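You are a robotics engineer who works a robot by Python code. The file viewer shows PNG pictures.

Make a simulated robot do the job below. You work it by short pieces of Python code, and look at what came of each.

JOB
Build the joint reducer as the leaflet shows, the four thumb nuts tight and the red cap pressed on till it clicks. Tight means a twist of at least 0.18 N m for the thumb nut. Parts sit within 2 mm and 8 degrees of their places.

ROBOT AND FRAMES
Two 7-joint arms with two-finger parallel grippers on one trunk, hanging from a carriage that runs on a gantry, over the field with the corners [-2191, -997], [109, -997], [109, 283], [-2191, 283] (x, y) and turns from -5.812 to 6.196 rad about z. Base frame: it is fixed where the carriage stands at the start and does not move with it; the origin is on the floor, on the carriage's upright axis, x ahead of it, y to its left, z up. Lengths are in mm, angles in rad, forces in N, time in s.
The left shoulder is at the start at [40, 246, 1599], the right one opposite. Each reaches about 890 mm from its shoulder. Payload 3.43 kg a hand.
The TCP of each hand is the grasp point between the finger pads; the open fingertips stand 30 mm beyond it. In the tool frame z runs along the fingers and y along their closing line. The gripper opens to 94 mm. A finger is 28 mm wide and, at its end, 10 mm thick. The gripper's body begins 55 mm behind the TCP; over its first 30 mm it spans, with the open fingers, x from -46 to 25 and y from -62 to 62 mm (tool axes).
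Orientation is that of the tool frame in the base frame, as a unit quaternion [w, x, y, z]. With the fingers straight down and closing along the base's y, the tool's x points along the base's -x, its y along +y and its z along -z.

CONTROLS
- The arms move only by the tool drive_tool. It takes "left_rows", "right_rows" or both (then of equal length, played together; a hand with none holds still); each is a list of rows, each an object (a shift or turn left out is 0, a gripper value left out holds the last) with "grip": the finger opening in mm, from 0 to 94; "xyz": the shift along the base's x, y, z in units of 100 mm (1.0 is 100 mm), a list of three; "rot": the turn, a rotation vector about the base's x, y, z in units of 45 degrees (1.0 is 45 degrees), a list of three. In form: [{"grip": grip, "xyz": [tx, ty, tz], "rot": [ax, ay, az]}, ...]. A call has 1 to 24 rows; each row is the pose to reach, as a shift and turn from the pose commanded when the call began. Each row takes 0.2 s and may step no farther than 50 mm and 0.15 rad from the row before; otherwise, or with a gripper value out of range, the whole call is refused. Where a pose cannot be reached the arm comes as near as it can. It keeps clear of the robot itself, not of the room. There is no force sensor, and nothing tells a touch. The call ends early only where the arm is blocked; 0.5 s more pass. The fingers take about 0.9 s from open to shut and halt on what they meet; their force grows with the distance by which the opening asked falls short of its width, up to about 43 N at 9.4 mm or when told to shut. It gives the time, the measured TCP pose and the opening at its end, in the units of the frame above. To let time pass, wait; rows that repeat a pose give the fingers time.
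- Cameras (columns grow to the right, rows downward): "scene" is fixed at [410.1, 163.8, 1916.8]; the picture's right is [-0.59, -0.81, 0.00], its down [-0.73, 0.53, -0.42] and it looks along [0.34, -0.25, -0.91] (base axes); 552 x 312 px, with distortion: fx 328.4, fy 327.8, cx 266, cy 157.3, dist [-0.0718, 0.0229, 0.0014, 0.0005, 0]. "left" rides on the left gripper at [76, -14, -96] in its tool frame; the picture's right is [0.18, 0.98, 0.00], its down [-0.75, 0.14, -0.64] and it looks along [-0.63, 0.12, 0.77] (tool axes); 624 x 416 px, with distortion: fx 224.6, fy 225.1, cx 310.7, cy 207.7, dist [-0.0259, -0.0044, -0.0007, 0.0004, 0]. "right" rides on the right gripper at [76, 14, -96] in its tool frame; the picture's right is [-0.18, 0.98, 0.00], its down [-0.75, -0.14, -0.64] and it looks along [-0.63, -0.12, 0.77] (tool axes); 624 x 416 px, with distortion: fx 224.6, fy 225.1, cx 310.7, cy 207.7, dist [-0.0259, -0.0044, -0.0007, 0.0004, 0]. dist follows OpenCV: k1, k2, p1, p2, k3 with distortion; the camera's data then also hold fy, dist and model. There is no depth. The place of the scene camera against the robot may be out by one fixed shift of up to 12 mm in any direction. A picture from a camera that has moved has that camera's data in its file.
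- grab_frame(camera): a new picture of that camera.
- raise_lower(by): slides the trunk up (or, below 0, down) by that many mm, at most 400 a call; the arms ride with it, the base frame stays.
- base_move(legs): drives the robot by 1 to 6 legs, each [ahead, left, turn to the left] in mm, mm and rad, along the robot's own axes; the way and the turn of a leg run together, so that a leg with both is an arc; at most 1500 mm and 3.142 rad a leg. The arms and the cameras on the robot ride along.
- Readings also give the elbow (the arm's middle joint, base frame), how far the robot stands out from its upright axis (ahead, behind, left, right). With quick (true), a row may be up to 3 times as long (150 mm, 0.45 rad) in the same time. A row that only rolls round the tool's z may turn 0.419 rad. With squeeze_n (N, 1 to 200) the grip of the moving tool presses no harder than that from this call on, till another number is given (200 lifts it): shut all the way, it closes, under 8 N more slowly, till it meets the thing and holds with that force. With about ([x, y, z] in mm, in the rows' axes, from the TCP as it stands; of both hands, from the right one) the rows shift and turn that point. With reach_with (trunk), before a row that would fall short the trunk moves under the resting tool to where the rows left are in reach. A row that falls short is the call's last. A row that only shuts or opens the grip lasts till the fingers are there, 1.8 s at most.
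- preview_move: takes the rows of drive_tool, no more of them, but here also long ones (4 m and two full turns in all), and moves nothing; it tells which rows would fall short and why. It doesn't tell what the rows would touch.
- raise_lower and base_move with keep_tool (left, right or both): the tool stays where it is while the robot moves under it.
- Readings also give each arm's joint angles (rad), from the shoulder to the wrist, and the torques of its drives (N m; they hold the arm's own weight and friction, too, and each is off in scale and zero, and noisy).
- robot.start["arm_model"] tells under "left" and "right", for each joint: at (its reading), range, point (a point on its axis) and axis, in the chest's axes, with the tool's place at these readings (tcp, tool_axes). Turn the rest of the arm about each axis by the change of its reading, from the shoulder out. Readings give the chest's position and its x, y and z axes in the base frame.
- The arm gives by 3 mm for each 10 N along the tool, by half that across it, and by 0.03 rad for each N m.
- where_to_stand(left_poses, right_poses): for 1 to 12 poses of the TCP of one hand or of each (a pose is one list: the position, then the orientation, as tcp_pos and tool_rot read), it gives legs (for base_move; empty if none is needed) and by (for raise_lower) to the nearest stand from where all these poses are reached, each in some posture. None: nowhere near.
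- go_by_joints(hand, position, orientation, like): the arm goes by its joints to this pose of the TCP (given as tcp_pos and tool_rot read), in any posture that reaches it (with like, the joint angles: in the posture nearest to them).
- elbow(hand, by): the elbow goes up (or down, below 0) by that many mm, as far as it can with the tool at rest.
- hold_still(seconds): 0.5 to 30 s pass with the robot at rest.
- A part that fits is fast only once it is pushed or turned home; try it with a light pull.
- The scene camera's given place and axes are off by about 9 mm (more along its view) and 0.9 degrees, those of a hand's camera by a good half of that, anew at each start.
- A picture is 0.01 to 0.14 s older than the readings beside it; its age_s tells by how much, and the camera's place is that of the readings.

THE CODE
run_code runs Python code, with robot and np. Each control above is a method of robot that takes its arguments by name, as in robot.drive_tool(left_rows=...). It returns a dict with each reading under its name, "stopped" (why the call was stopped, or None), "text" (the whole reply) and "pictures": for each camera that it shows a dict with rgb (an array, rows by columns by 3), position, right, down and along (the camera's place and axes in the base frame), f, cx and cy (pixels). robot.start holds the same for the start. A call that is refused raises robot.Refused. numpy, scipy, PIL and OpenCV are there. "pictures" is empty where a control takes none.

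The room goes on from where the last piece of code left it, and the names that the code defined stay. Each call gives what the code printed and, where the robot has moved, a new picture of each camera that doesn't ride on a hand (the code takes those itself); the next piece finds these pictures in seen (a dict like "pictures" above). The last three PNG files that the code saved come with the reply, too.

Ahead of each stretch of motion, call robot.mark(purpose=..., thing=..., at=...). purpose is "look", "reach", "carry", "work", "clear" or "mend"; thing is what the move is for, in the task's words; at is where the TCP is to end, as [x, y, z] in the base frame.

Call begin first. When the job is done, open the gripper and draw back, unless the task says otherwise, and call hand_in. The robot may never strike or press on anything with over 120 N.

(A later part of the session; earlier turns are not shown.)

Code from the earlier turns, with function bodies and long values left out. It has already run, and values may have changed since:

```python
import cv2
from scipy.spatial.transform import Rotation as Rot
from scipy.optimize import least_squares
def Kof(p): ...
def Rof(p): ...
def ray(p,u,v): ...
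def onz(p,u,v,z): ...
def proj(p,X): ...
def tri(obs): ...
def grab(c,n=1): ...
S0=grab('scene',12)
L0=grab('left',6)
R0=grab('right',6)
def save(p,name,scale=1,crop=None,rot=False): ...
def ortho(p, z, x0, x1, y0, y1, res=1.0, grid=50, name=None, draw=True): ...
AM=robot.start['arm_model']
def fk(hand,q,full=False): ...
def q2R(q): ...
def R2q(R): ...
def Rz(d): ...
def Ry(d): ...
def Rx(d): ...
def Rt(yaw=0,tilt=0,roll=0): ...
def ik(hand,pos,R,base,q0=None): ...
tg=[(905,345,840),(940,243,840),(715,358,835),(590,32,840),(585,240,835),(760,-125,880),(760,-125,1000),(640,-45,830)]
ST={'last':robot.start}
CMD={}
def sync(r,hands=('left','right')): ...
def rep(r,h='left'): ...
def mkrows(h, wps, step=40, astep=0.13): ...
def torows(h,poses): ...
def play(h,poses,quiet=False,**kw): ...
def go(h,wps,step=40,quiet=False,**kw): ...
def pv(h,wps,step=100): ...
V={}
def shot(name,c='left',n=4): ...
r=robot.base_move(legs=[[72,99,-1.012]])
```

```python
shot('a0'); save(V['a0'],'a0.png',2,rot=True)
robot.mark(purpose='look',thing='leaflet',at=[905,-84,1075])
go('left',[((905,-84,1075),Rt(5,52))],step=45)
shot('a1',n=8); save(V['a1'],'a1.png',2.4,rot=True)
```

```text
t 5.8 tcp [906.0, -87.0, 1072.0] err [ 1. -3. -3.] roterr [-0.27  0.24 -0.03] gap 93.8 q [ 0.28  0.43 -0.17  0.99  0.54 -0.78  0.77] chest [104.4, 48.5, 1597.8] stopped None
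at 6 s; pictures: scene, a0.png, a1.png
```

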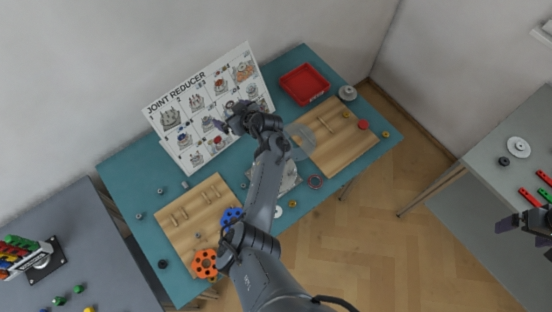

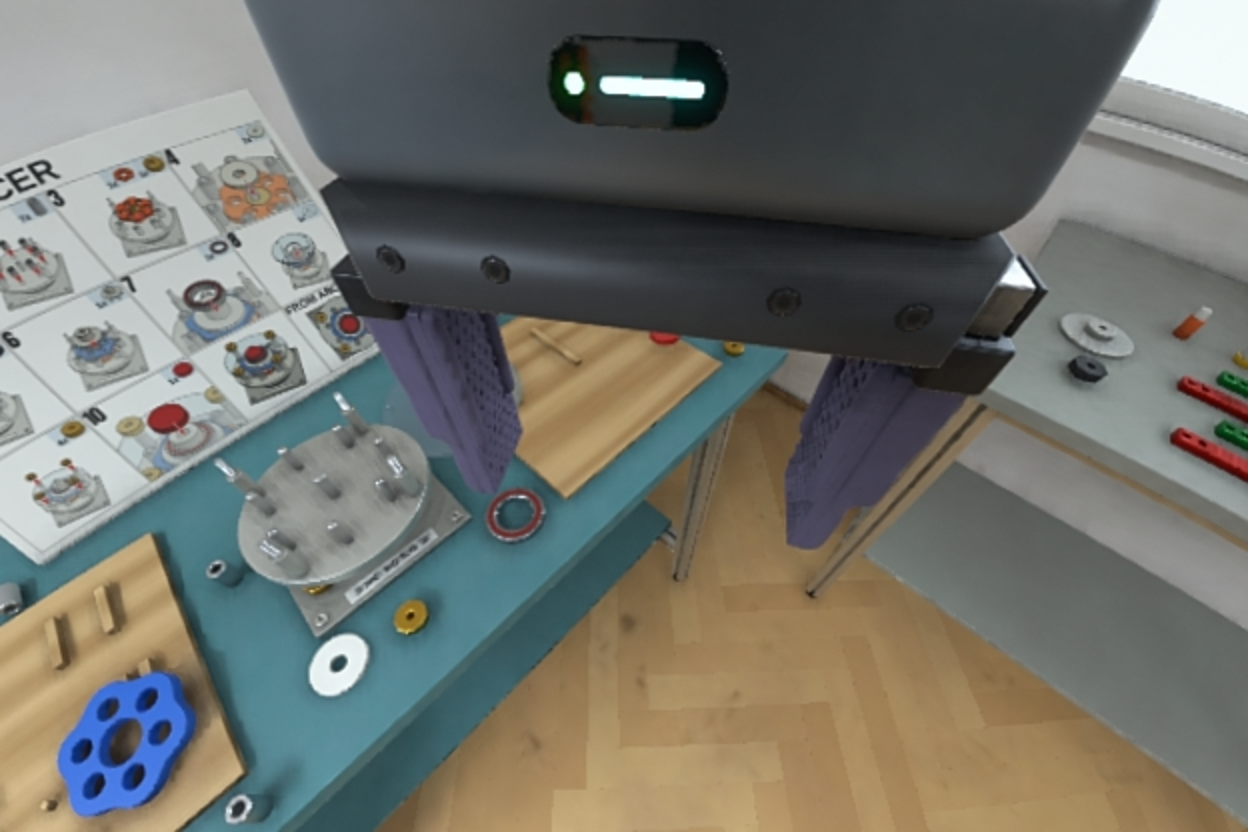

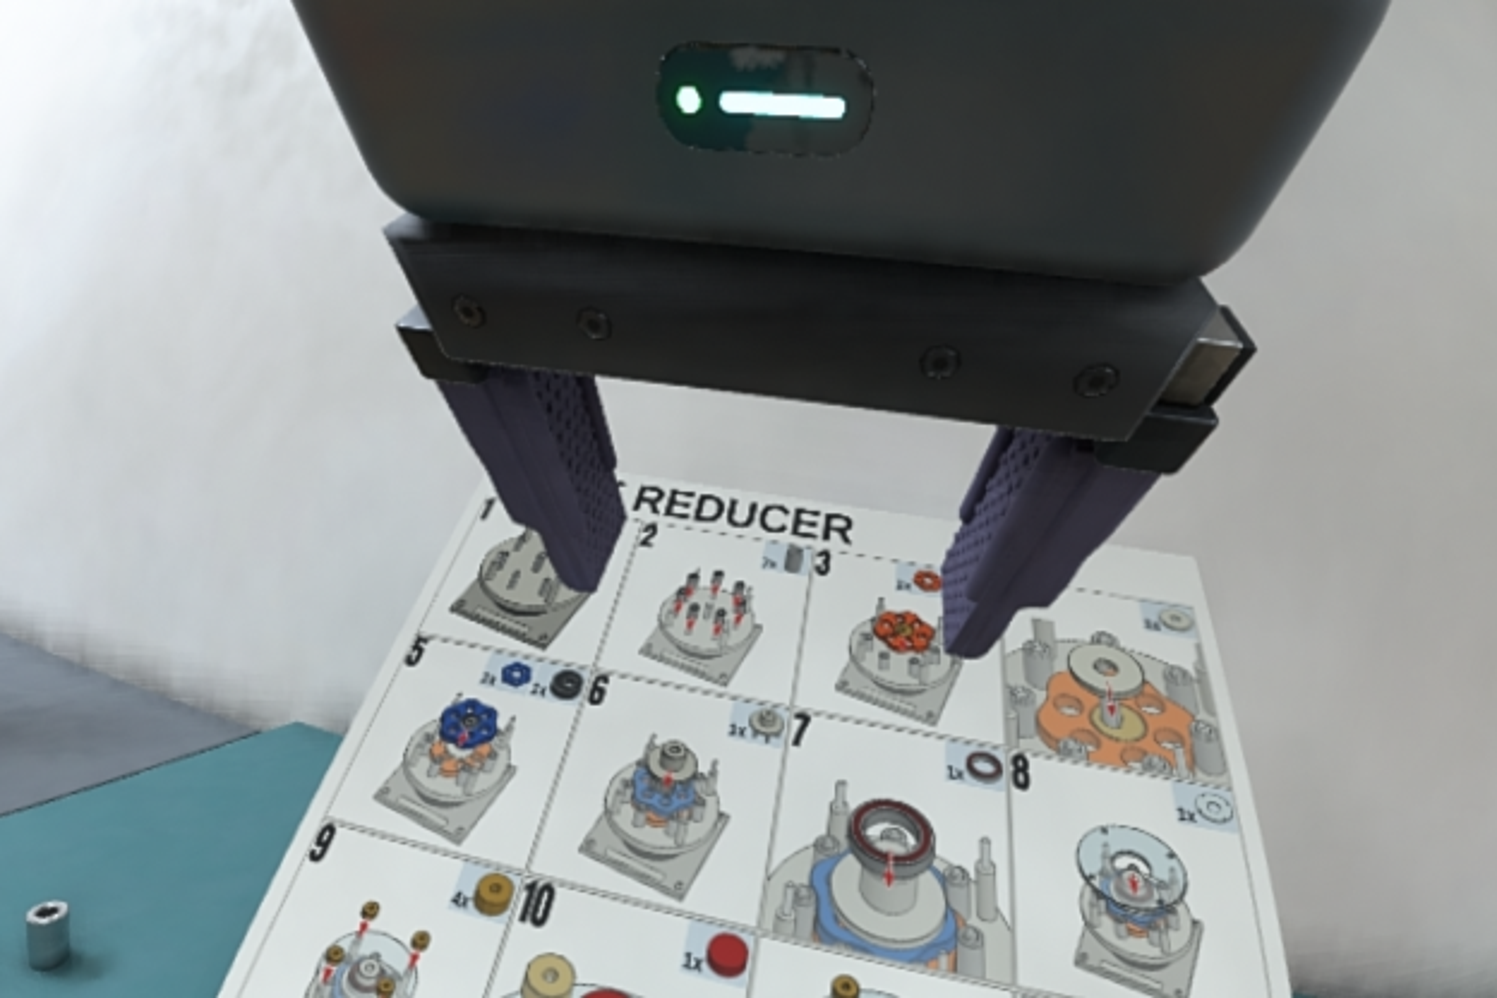

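```python
def px(x,y,s,rot=True,crop=(0,0,624,416)):
    # pixel in a saved picture -> source pixel
    w=crop[2]-crop[0]; h=crop[3]-crop[1]
    u=(x+.5)/s-.5; v=(y+.5)/s-.5
    if rot: u=w-1-u; v=h-1-v
    return u+crop[0],v+crop[1]
a0,a1=V['a0'],V['a1']
TR=tri([(S0,80+668/4-.4,20+84/4-.4),(a0,*px(247,89,2)),(a1,*px(1197,559,2.4))]); print(TR)
BL=tri([(S0,80+436/4-.4,20+626/4-.4),(a0,*px(38,564,2))]); print(BL)
print('4',tri([(a0,*px(237,170,2)),(a1,*px(1106,666,2.4))]))
print('7',tri([(a0,*px(130,286,2)),(a1,*px(799,730,2.4))]))
print('cap',tri([(a0,*px(182,369,2)),(a1,*px(728,953,2.4))]))
print('nut',tri([(a0,*px(72,428,2)),(a1,*px(494,889,2.4))]))
print('slv',tri([(a0,*px(37,205,2)),(a1,*px(794,557,2.4))]))
pts=np.array([TR[0],tri([(a0,*px(237,170,2)),(a1,*px(1106,666,2.4))])[0],tri([(a0,*px(130,286,2)),(a1,*px(799,730,2.4))])[0],tri([(a0,*px(182,369,2)),(a1,*px(728,953,2.4))])[0],tri([(a0,*px(72,428,2)),(a1,*px(494,889,2.4))])[0],tri([(a0,*px(37,205,2)),(a1,*px(794,557,2.4))])[0]])
LC=pts.mean(0); n=np.linalg.svd(pts-LC)[2][2]; n*=np.sign(n[2]); LN=n; print(LC,n)
LU=np.cross([0,0,1],n); LU/=np.linalg.norm(LU); LV=np.cross(n,LU); print(LU,LV)
def rect(p,u0,u1,v0,v1,res,name):
    us=np.arange(u0,u1,res); vs=np.arange(v1,v0,-res); U,W=np.meshgrid(us,vs)
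    uv=proj(p,LC+U[...,None]*LU+W[...,None]*LV).astype(np.float32)
    save(cv2.remap(np.asarray(p['rgb'],np.float32),uv[...,0],uv[...,1],cv2.INTER_LANCZOS4),name)
rect(a1,-280,180,-140,160,0.3,'lf1.png'); rect(a0,-280,180,-220,160,0.33,'lf0.png')
```

```text
(array([1123.22059881, -289.94151384, 1077.06653493]), [array([ 3.8, -1.4]), array([4.8, 0.2]), array([ 5.4, -2.9])])
(array([944.27789546, 125.12797284, 799.93344494]), [array([ 0.4, -1.8]), array([ 1.3, -3.6])])
4 (array([1085.23336683, -242.17930288, 1018.15527941]), [array([1.5, 1.3]), array([-1. , -2.7])])
7 (array([1011.5180023 ,  -98.86787761,  979.50889725]), [array([3. , 2.1]), array([-0.5, -5.7])])
cap (array([1043.13950651,  -78.07993357,  859.36675829]), [array([-0.,  0.]), array([0., 0.])])
nut (array([1006.37622091,   25.72032025,  879.76338094]), [array([3.1, 0.4]), array([-1.4, -4.1])])
slv (array([1037.18606814,  -83.42986143, 1053.39493425]), [array([ 0.9, -0.3]), array([-1.1, -0.3])])
[1051.11229392 -127.79636151  977.87596418] [0.92414474 0.37633708 0.06577915]
[-0.37715392  0.92615059  0.        ] [-0.0609214  -0.02480886  0.99783421]
at 6 s; pictures: lf1.png, lf0.png
```

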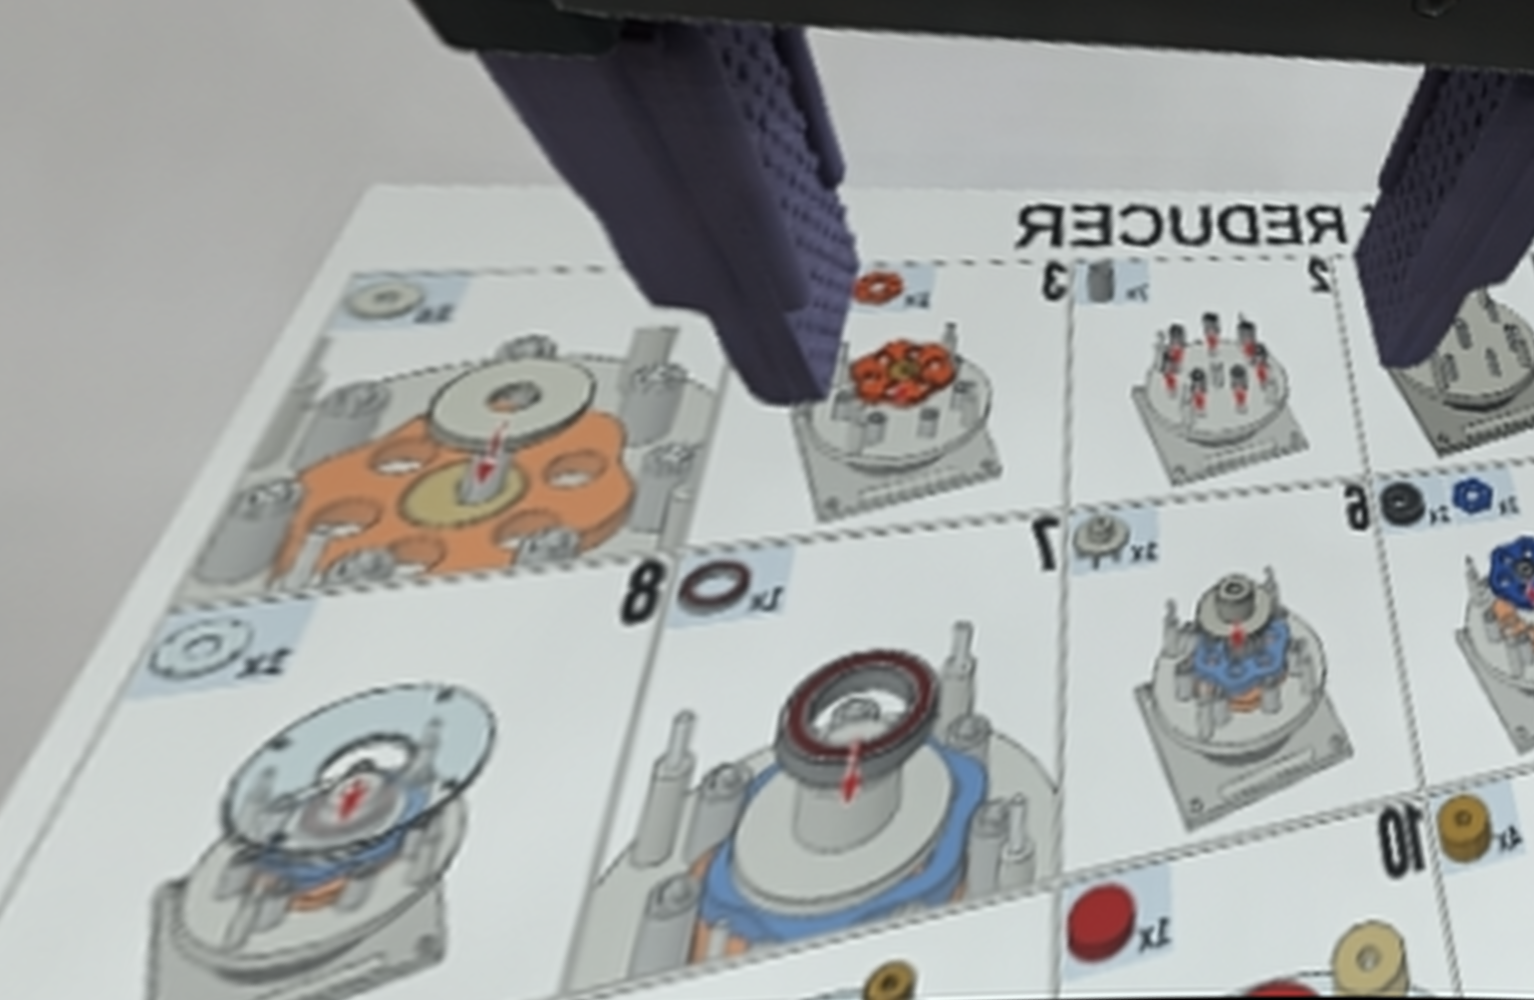

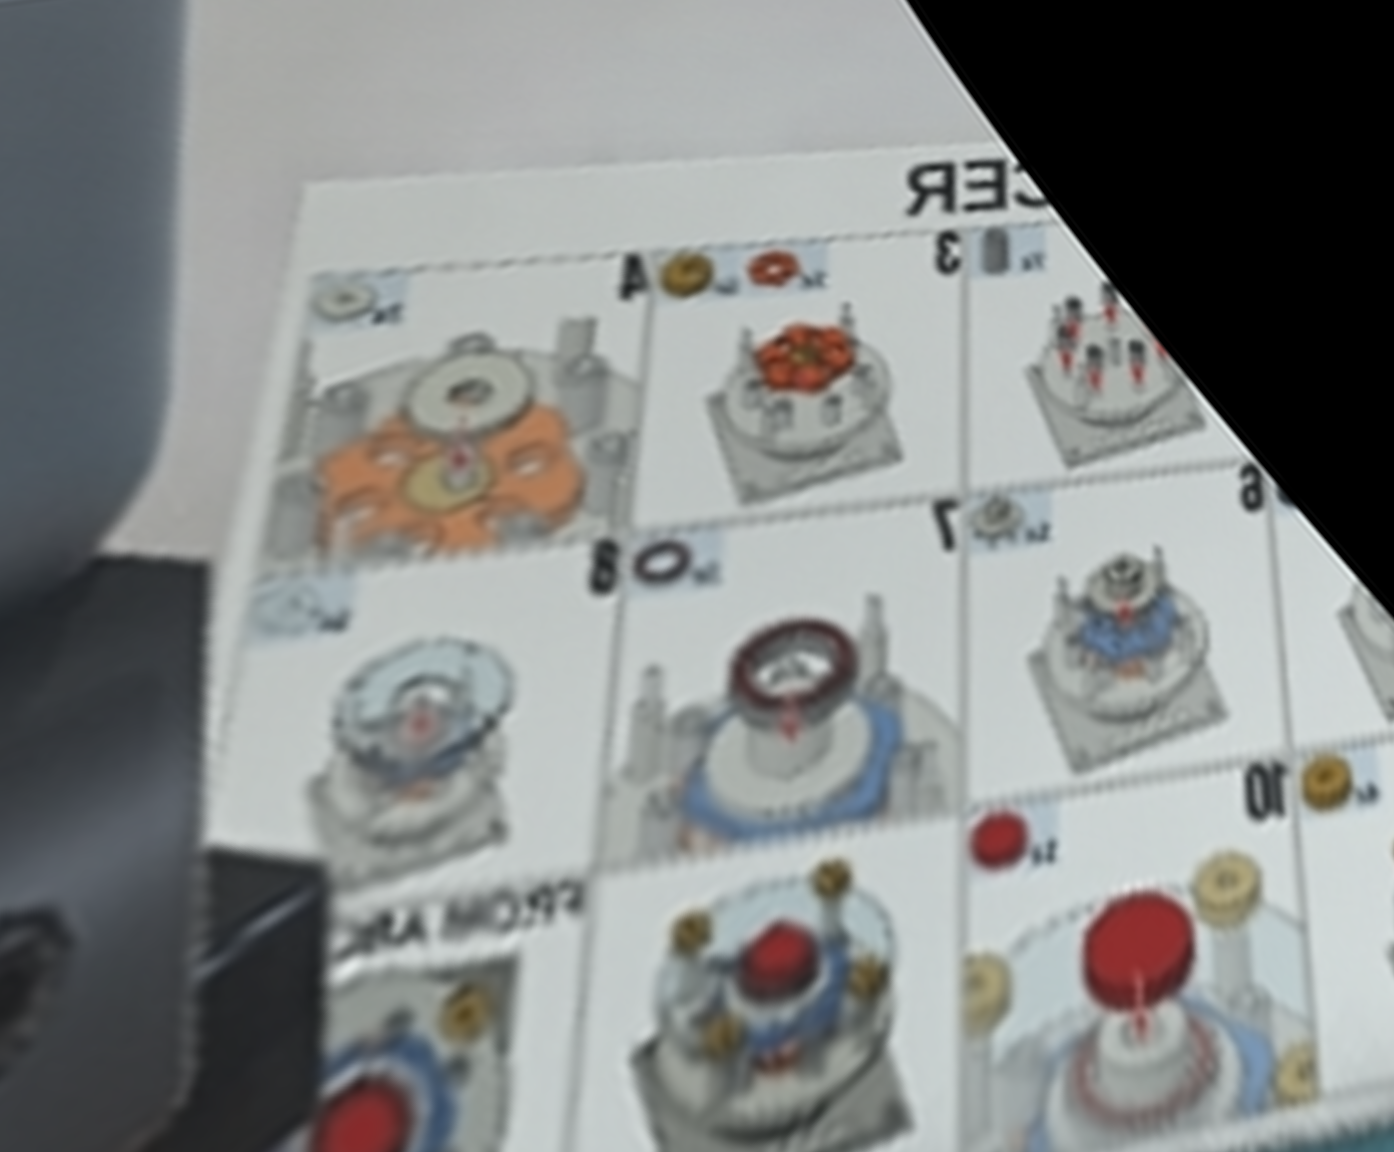

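```python
LN=np.array([-0.885,-0.088,0.458]);LN/=np.linalg.norm(LN); LU=np.cross([0,0,1],LN); LU/=np.linalg.norm(LU); LV=np.cross(LN,LU); LC=np.array([961,-84,803.])
robot.mark(purpose='look',thing='leaflet',at=[1015,-113,1078])
r=robot.raise_lower(by=-228,keep_tool='left'); sync(r); rep(r)
go('left',[((1015,-113,1078),Rt(6,62))])
shot('a2',n=8); rect(V['a2'],-225,225,150,310,0.28,'lf1.png'); save(V['a2'],'a2.png',2.4,rot=True)
```

```text
t 9.5 tcp [906.1, -87.1, 1072.4] err [0. 0. 0.] roterr [0. 0. 0.] gap 93.8 q [ 0.24  0.7  -0.15  1.61  0.65 -1.38  0.56] chest [105.7, 49.6, 1371.5] stopped None
t 10.7 tcp [1013.7, -110.2, 1079.4] err [-1.3  2.8  1.4] roterr [ 0.1   0.2  -0.18] gap 93.8 q [ 0.53  0.65 -0.23  1.14  0.56 -1.02  0.61] chest [105.5, 49.7, 1371.7] stopped None
at 11 s; pictures: scene, lf1.png, a2.png
```

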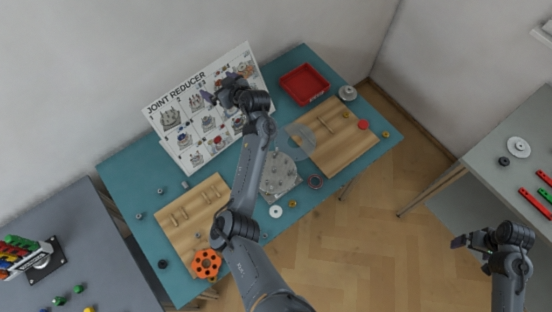

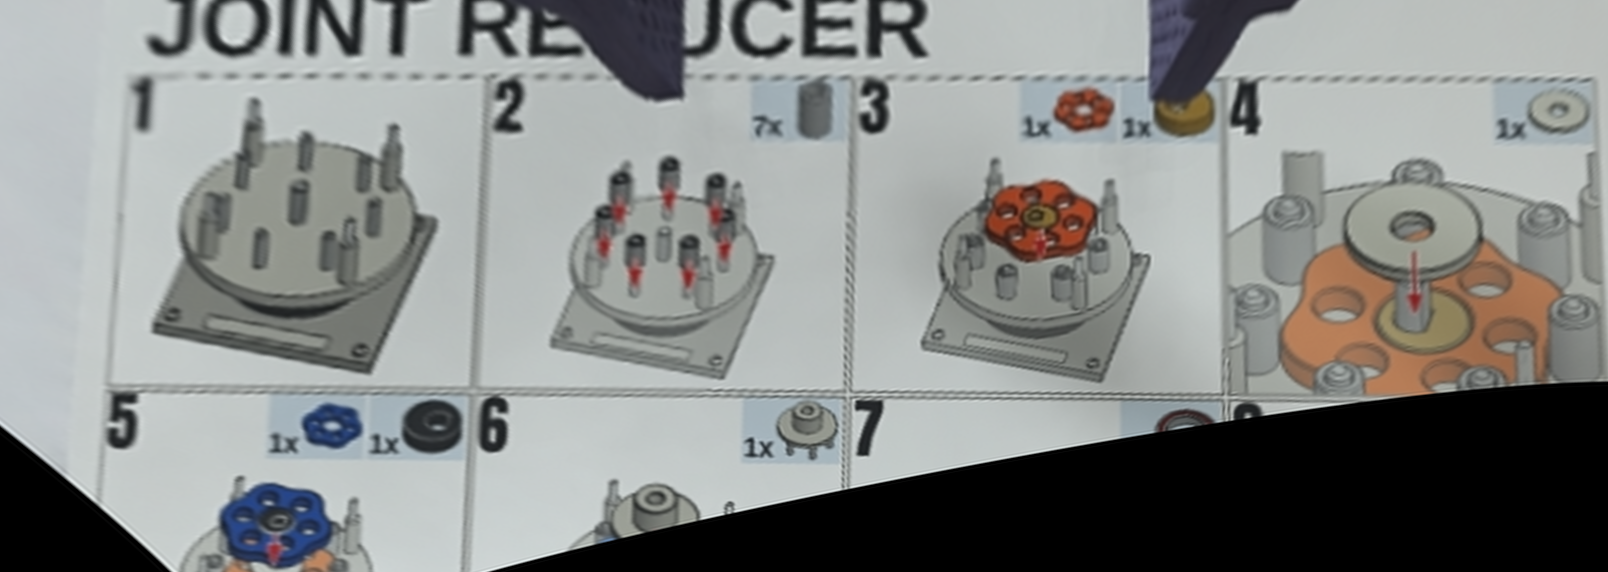

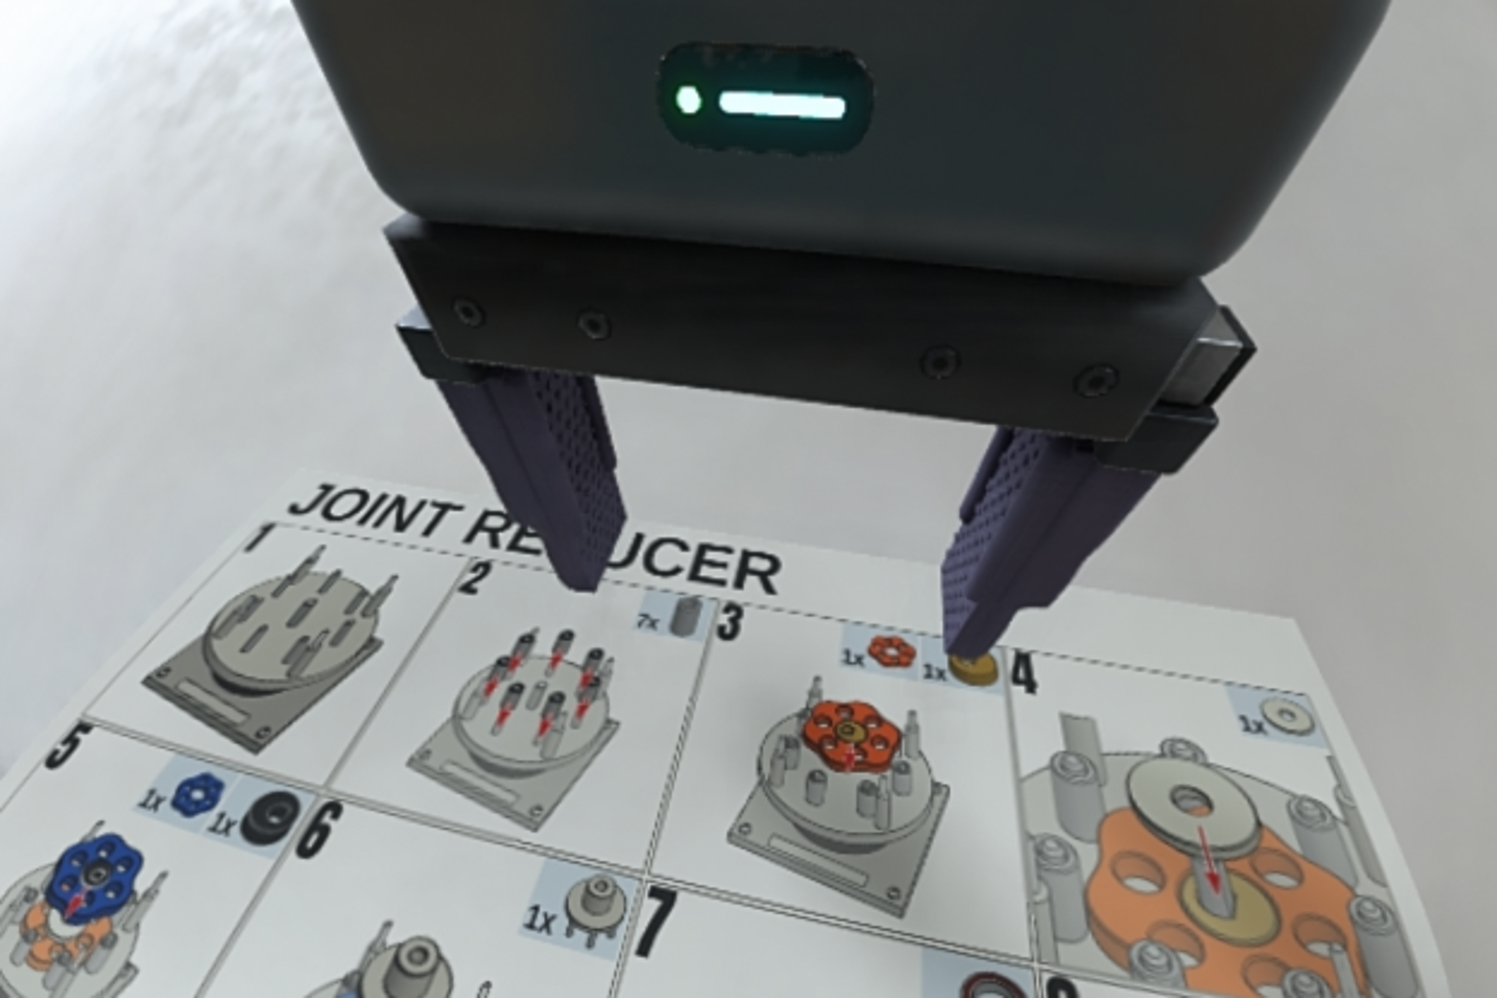

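```python
rect(V['a2'],10,225,195,295,0.14,'lf1.png')
robot.mark(purpose='look',thing='leaflet',at=[975,-100,998])
go('left',[((975,-100,998),Rt(6,58))])
shot('a3',n=8); rect(V['a3'],-225,225,70,220,0.28,'lf2.png')
```

```text
t 11.8 tcp [976.2, -100.3, 996.1] err [ 1.2 -0.3 -1.9] roterr [-0.03 -0.27 -0.25] gap 93.8 q [ 0.4   0.59 -0.19  1.14  0.57 -0.97  0.66] chest [105.7, 49.5, 1371.7] stopped None
at 12 s; pictures: scene, lf1.png, lf2.png
```

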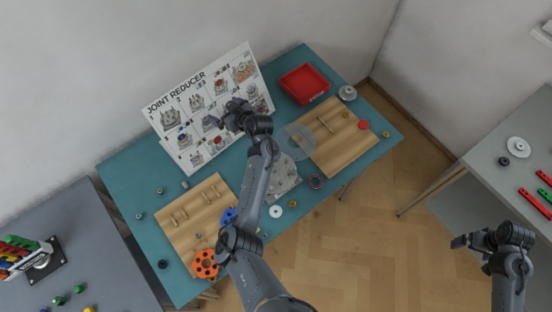

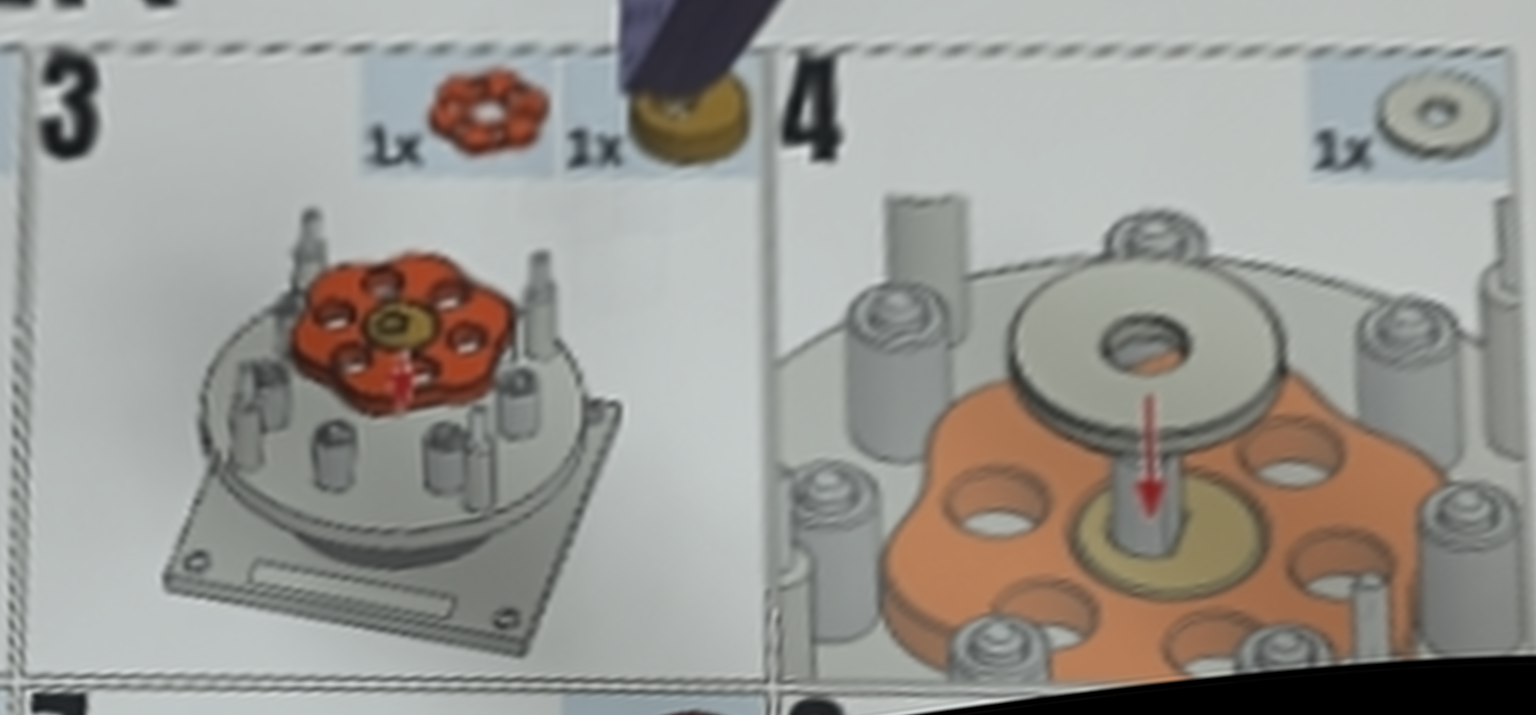

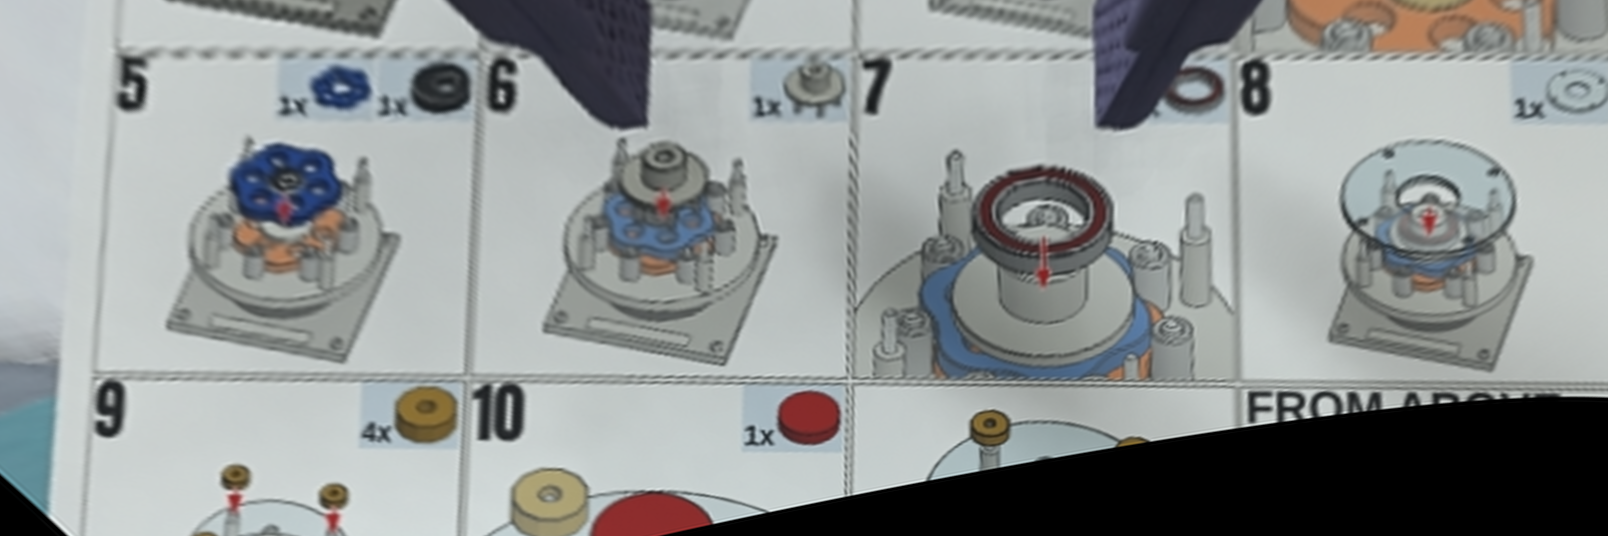

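```python
robot.mark(purpose='look',thing='leaflet',at=[950,-170,945])
go('left',[((950,-170,945),Rt(0,25))])
shot('a4',n=8); rect(V['a4'],-225,225,-10,130,0.28,'lf3.png'); rect(V['a4'],0,225,0,110,0.15,'lf4.png'); save(V['a4'],'a4.png',2.4,rot=True)
```

```text
t 13.4 tcp [950.0, -169.4, 943.6] err [ 0.   0.6 -1.4] roterr [ 0.05 -0.18 -0.22] gap 93.8 q [ 0.71  0.4   0.12  0.76  0.13 -1.18  0.55] chest [105.9, 49.4, 1371.7] stopped None
at 13 s; pictures: scene, lf3.png, lf4.png, a4.png
```

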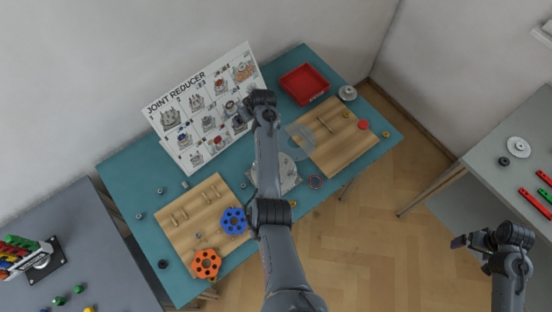

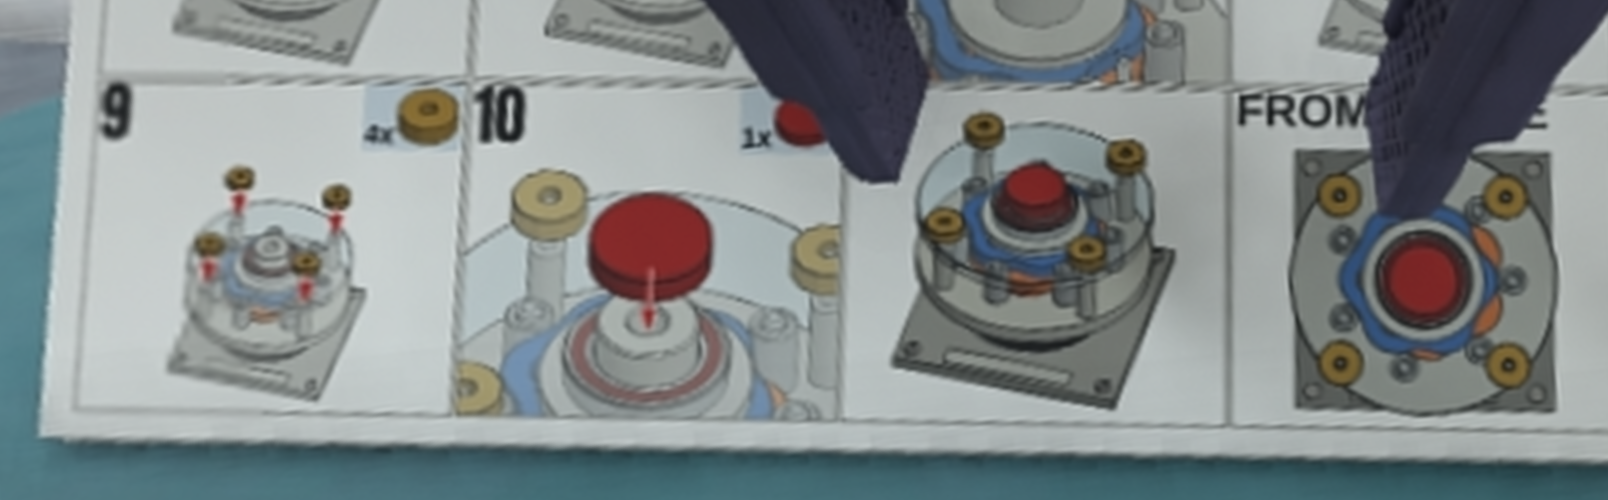

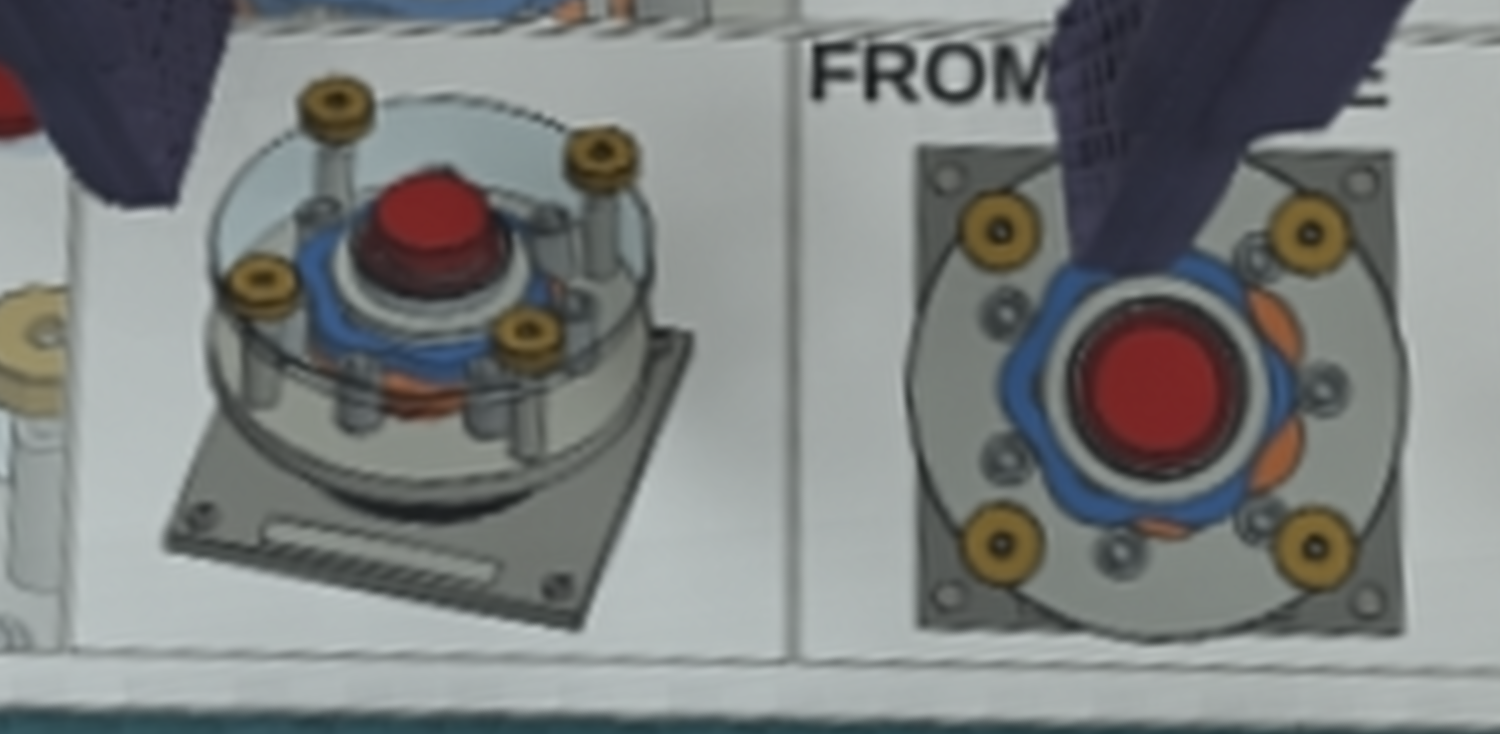

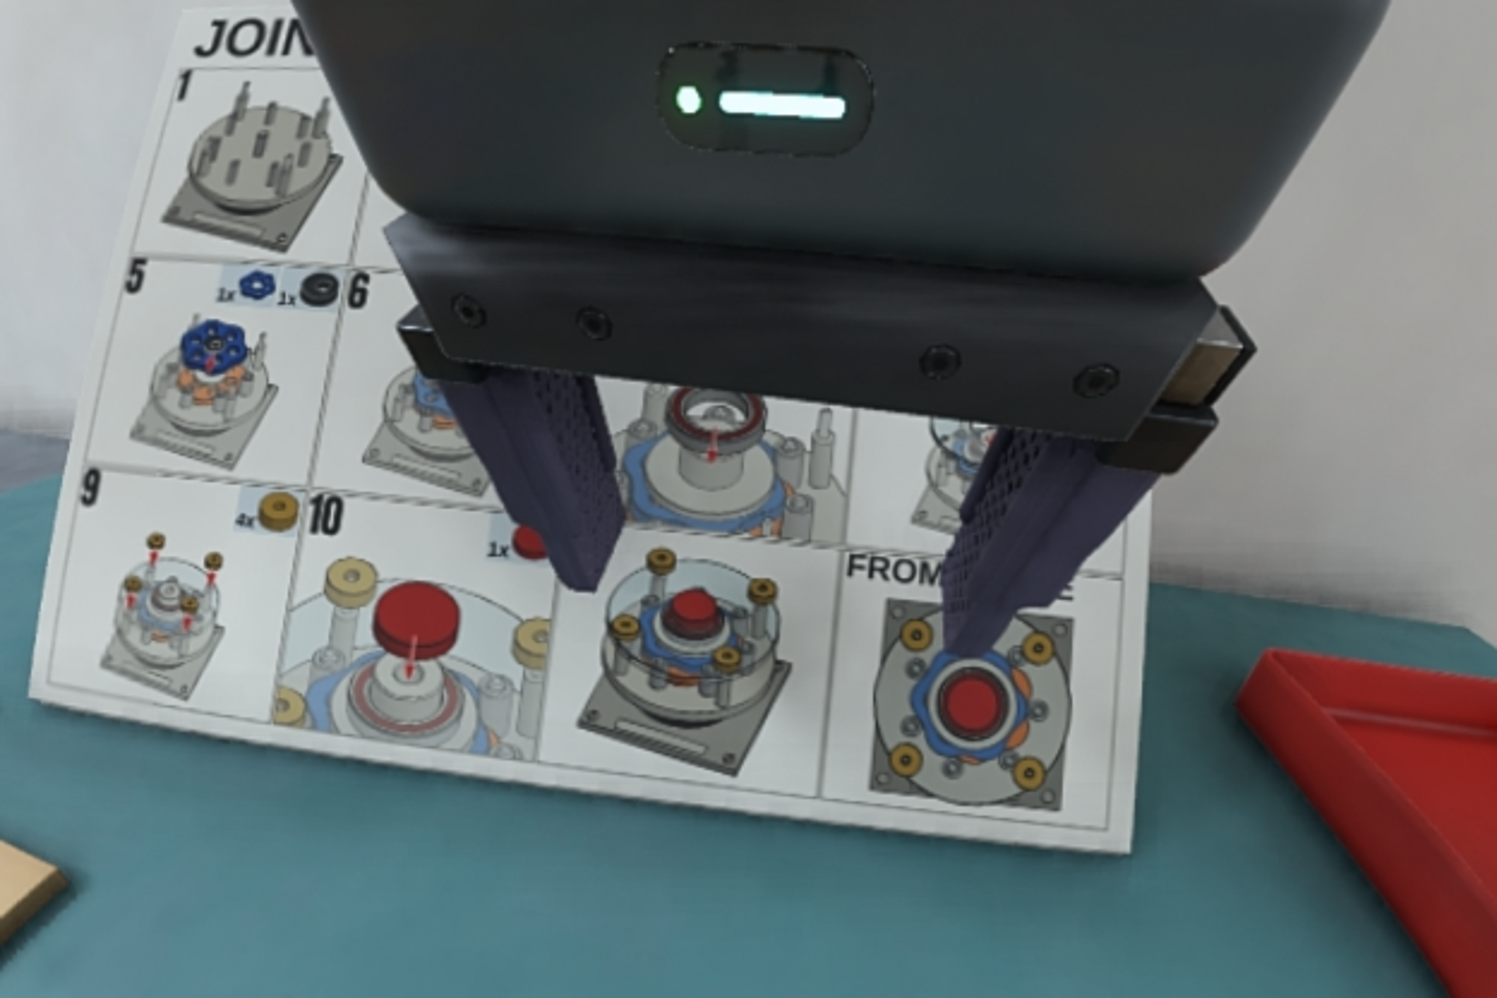

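```python
print('stud',tri([(S0,276.3,148.0),(a0,*px(338,395,2))]))
print('stud',tri([(S0,253.3,163.6),(a0,*px(219,461,2))]))
robot.mark(purpose='look',thing='base with pins',at=[775,-115,965])
go('left',[((870,-145,975),Rt(0,12)),((775,-115,965),Rt(0,0))])
shot('a5',n=8); save(V['a5'],'a5.png',2.4,rot=True)
```

```text
stud (array([ 805.30894469, -174.98088453,  903.39028194]), [array([ 1.5, -2.2]), array([ 2.8, -4.4])])
stud (array([804.69888901, -74.8648408 , 904.53436419]), [array([ 1. , -2.3]), array([ 2.4, -5. ])])
t 15.1 tcp [774.9, -115.0, 964.6] err [-0.1  0.  -0.4] roterr [ 0.11 -0.34 -0.23] gap 93.8 q [ 0.35  0.2   0.38  1.49  0.13 -1.88  0.45] chest [105.8, 49.5, 1371.7] stopped None
at 15 s; pictures: scene, a5.png
```

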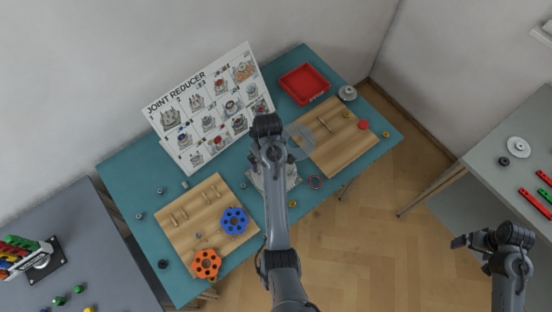

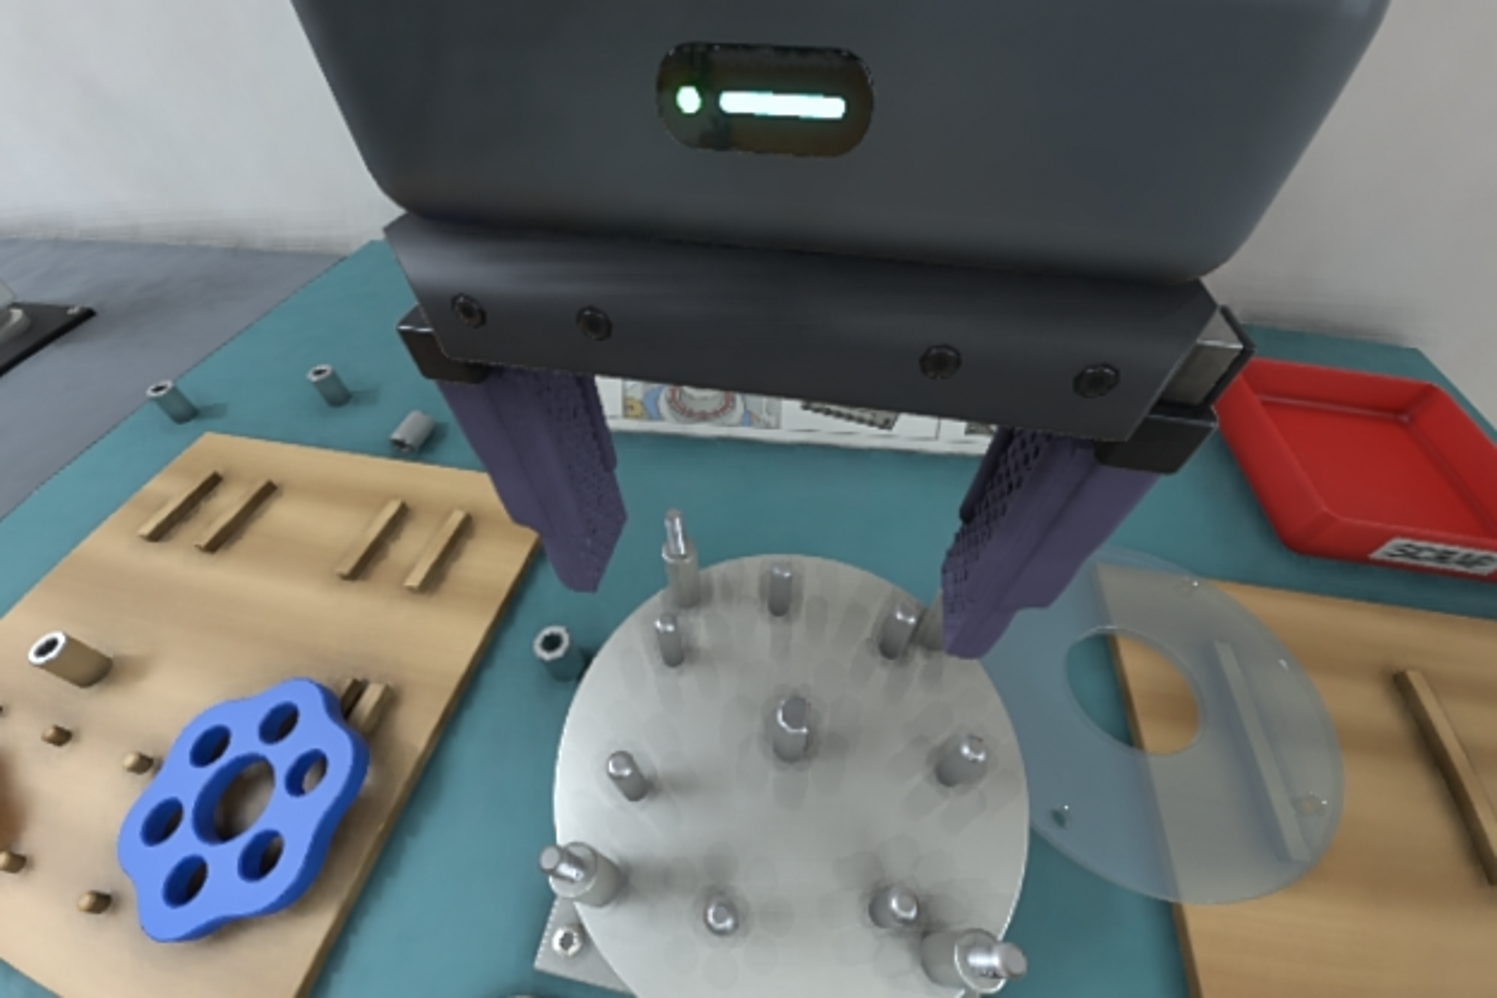

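```python
save(V['a0'],'c1.png',7,(370,50,570,230),rot=True)
save(R0,'c2.png',8,(440,100,624,270),rot=True)
save(V['a5'],'c3.png',6,(180,0,420,210),rot=True)
```

```text
at 15 s; pictures: c1.png, c2.png, c3.png
```

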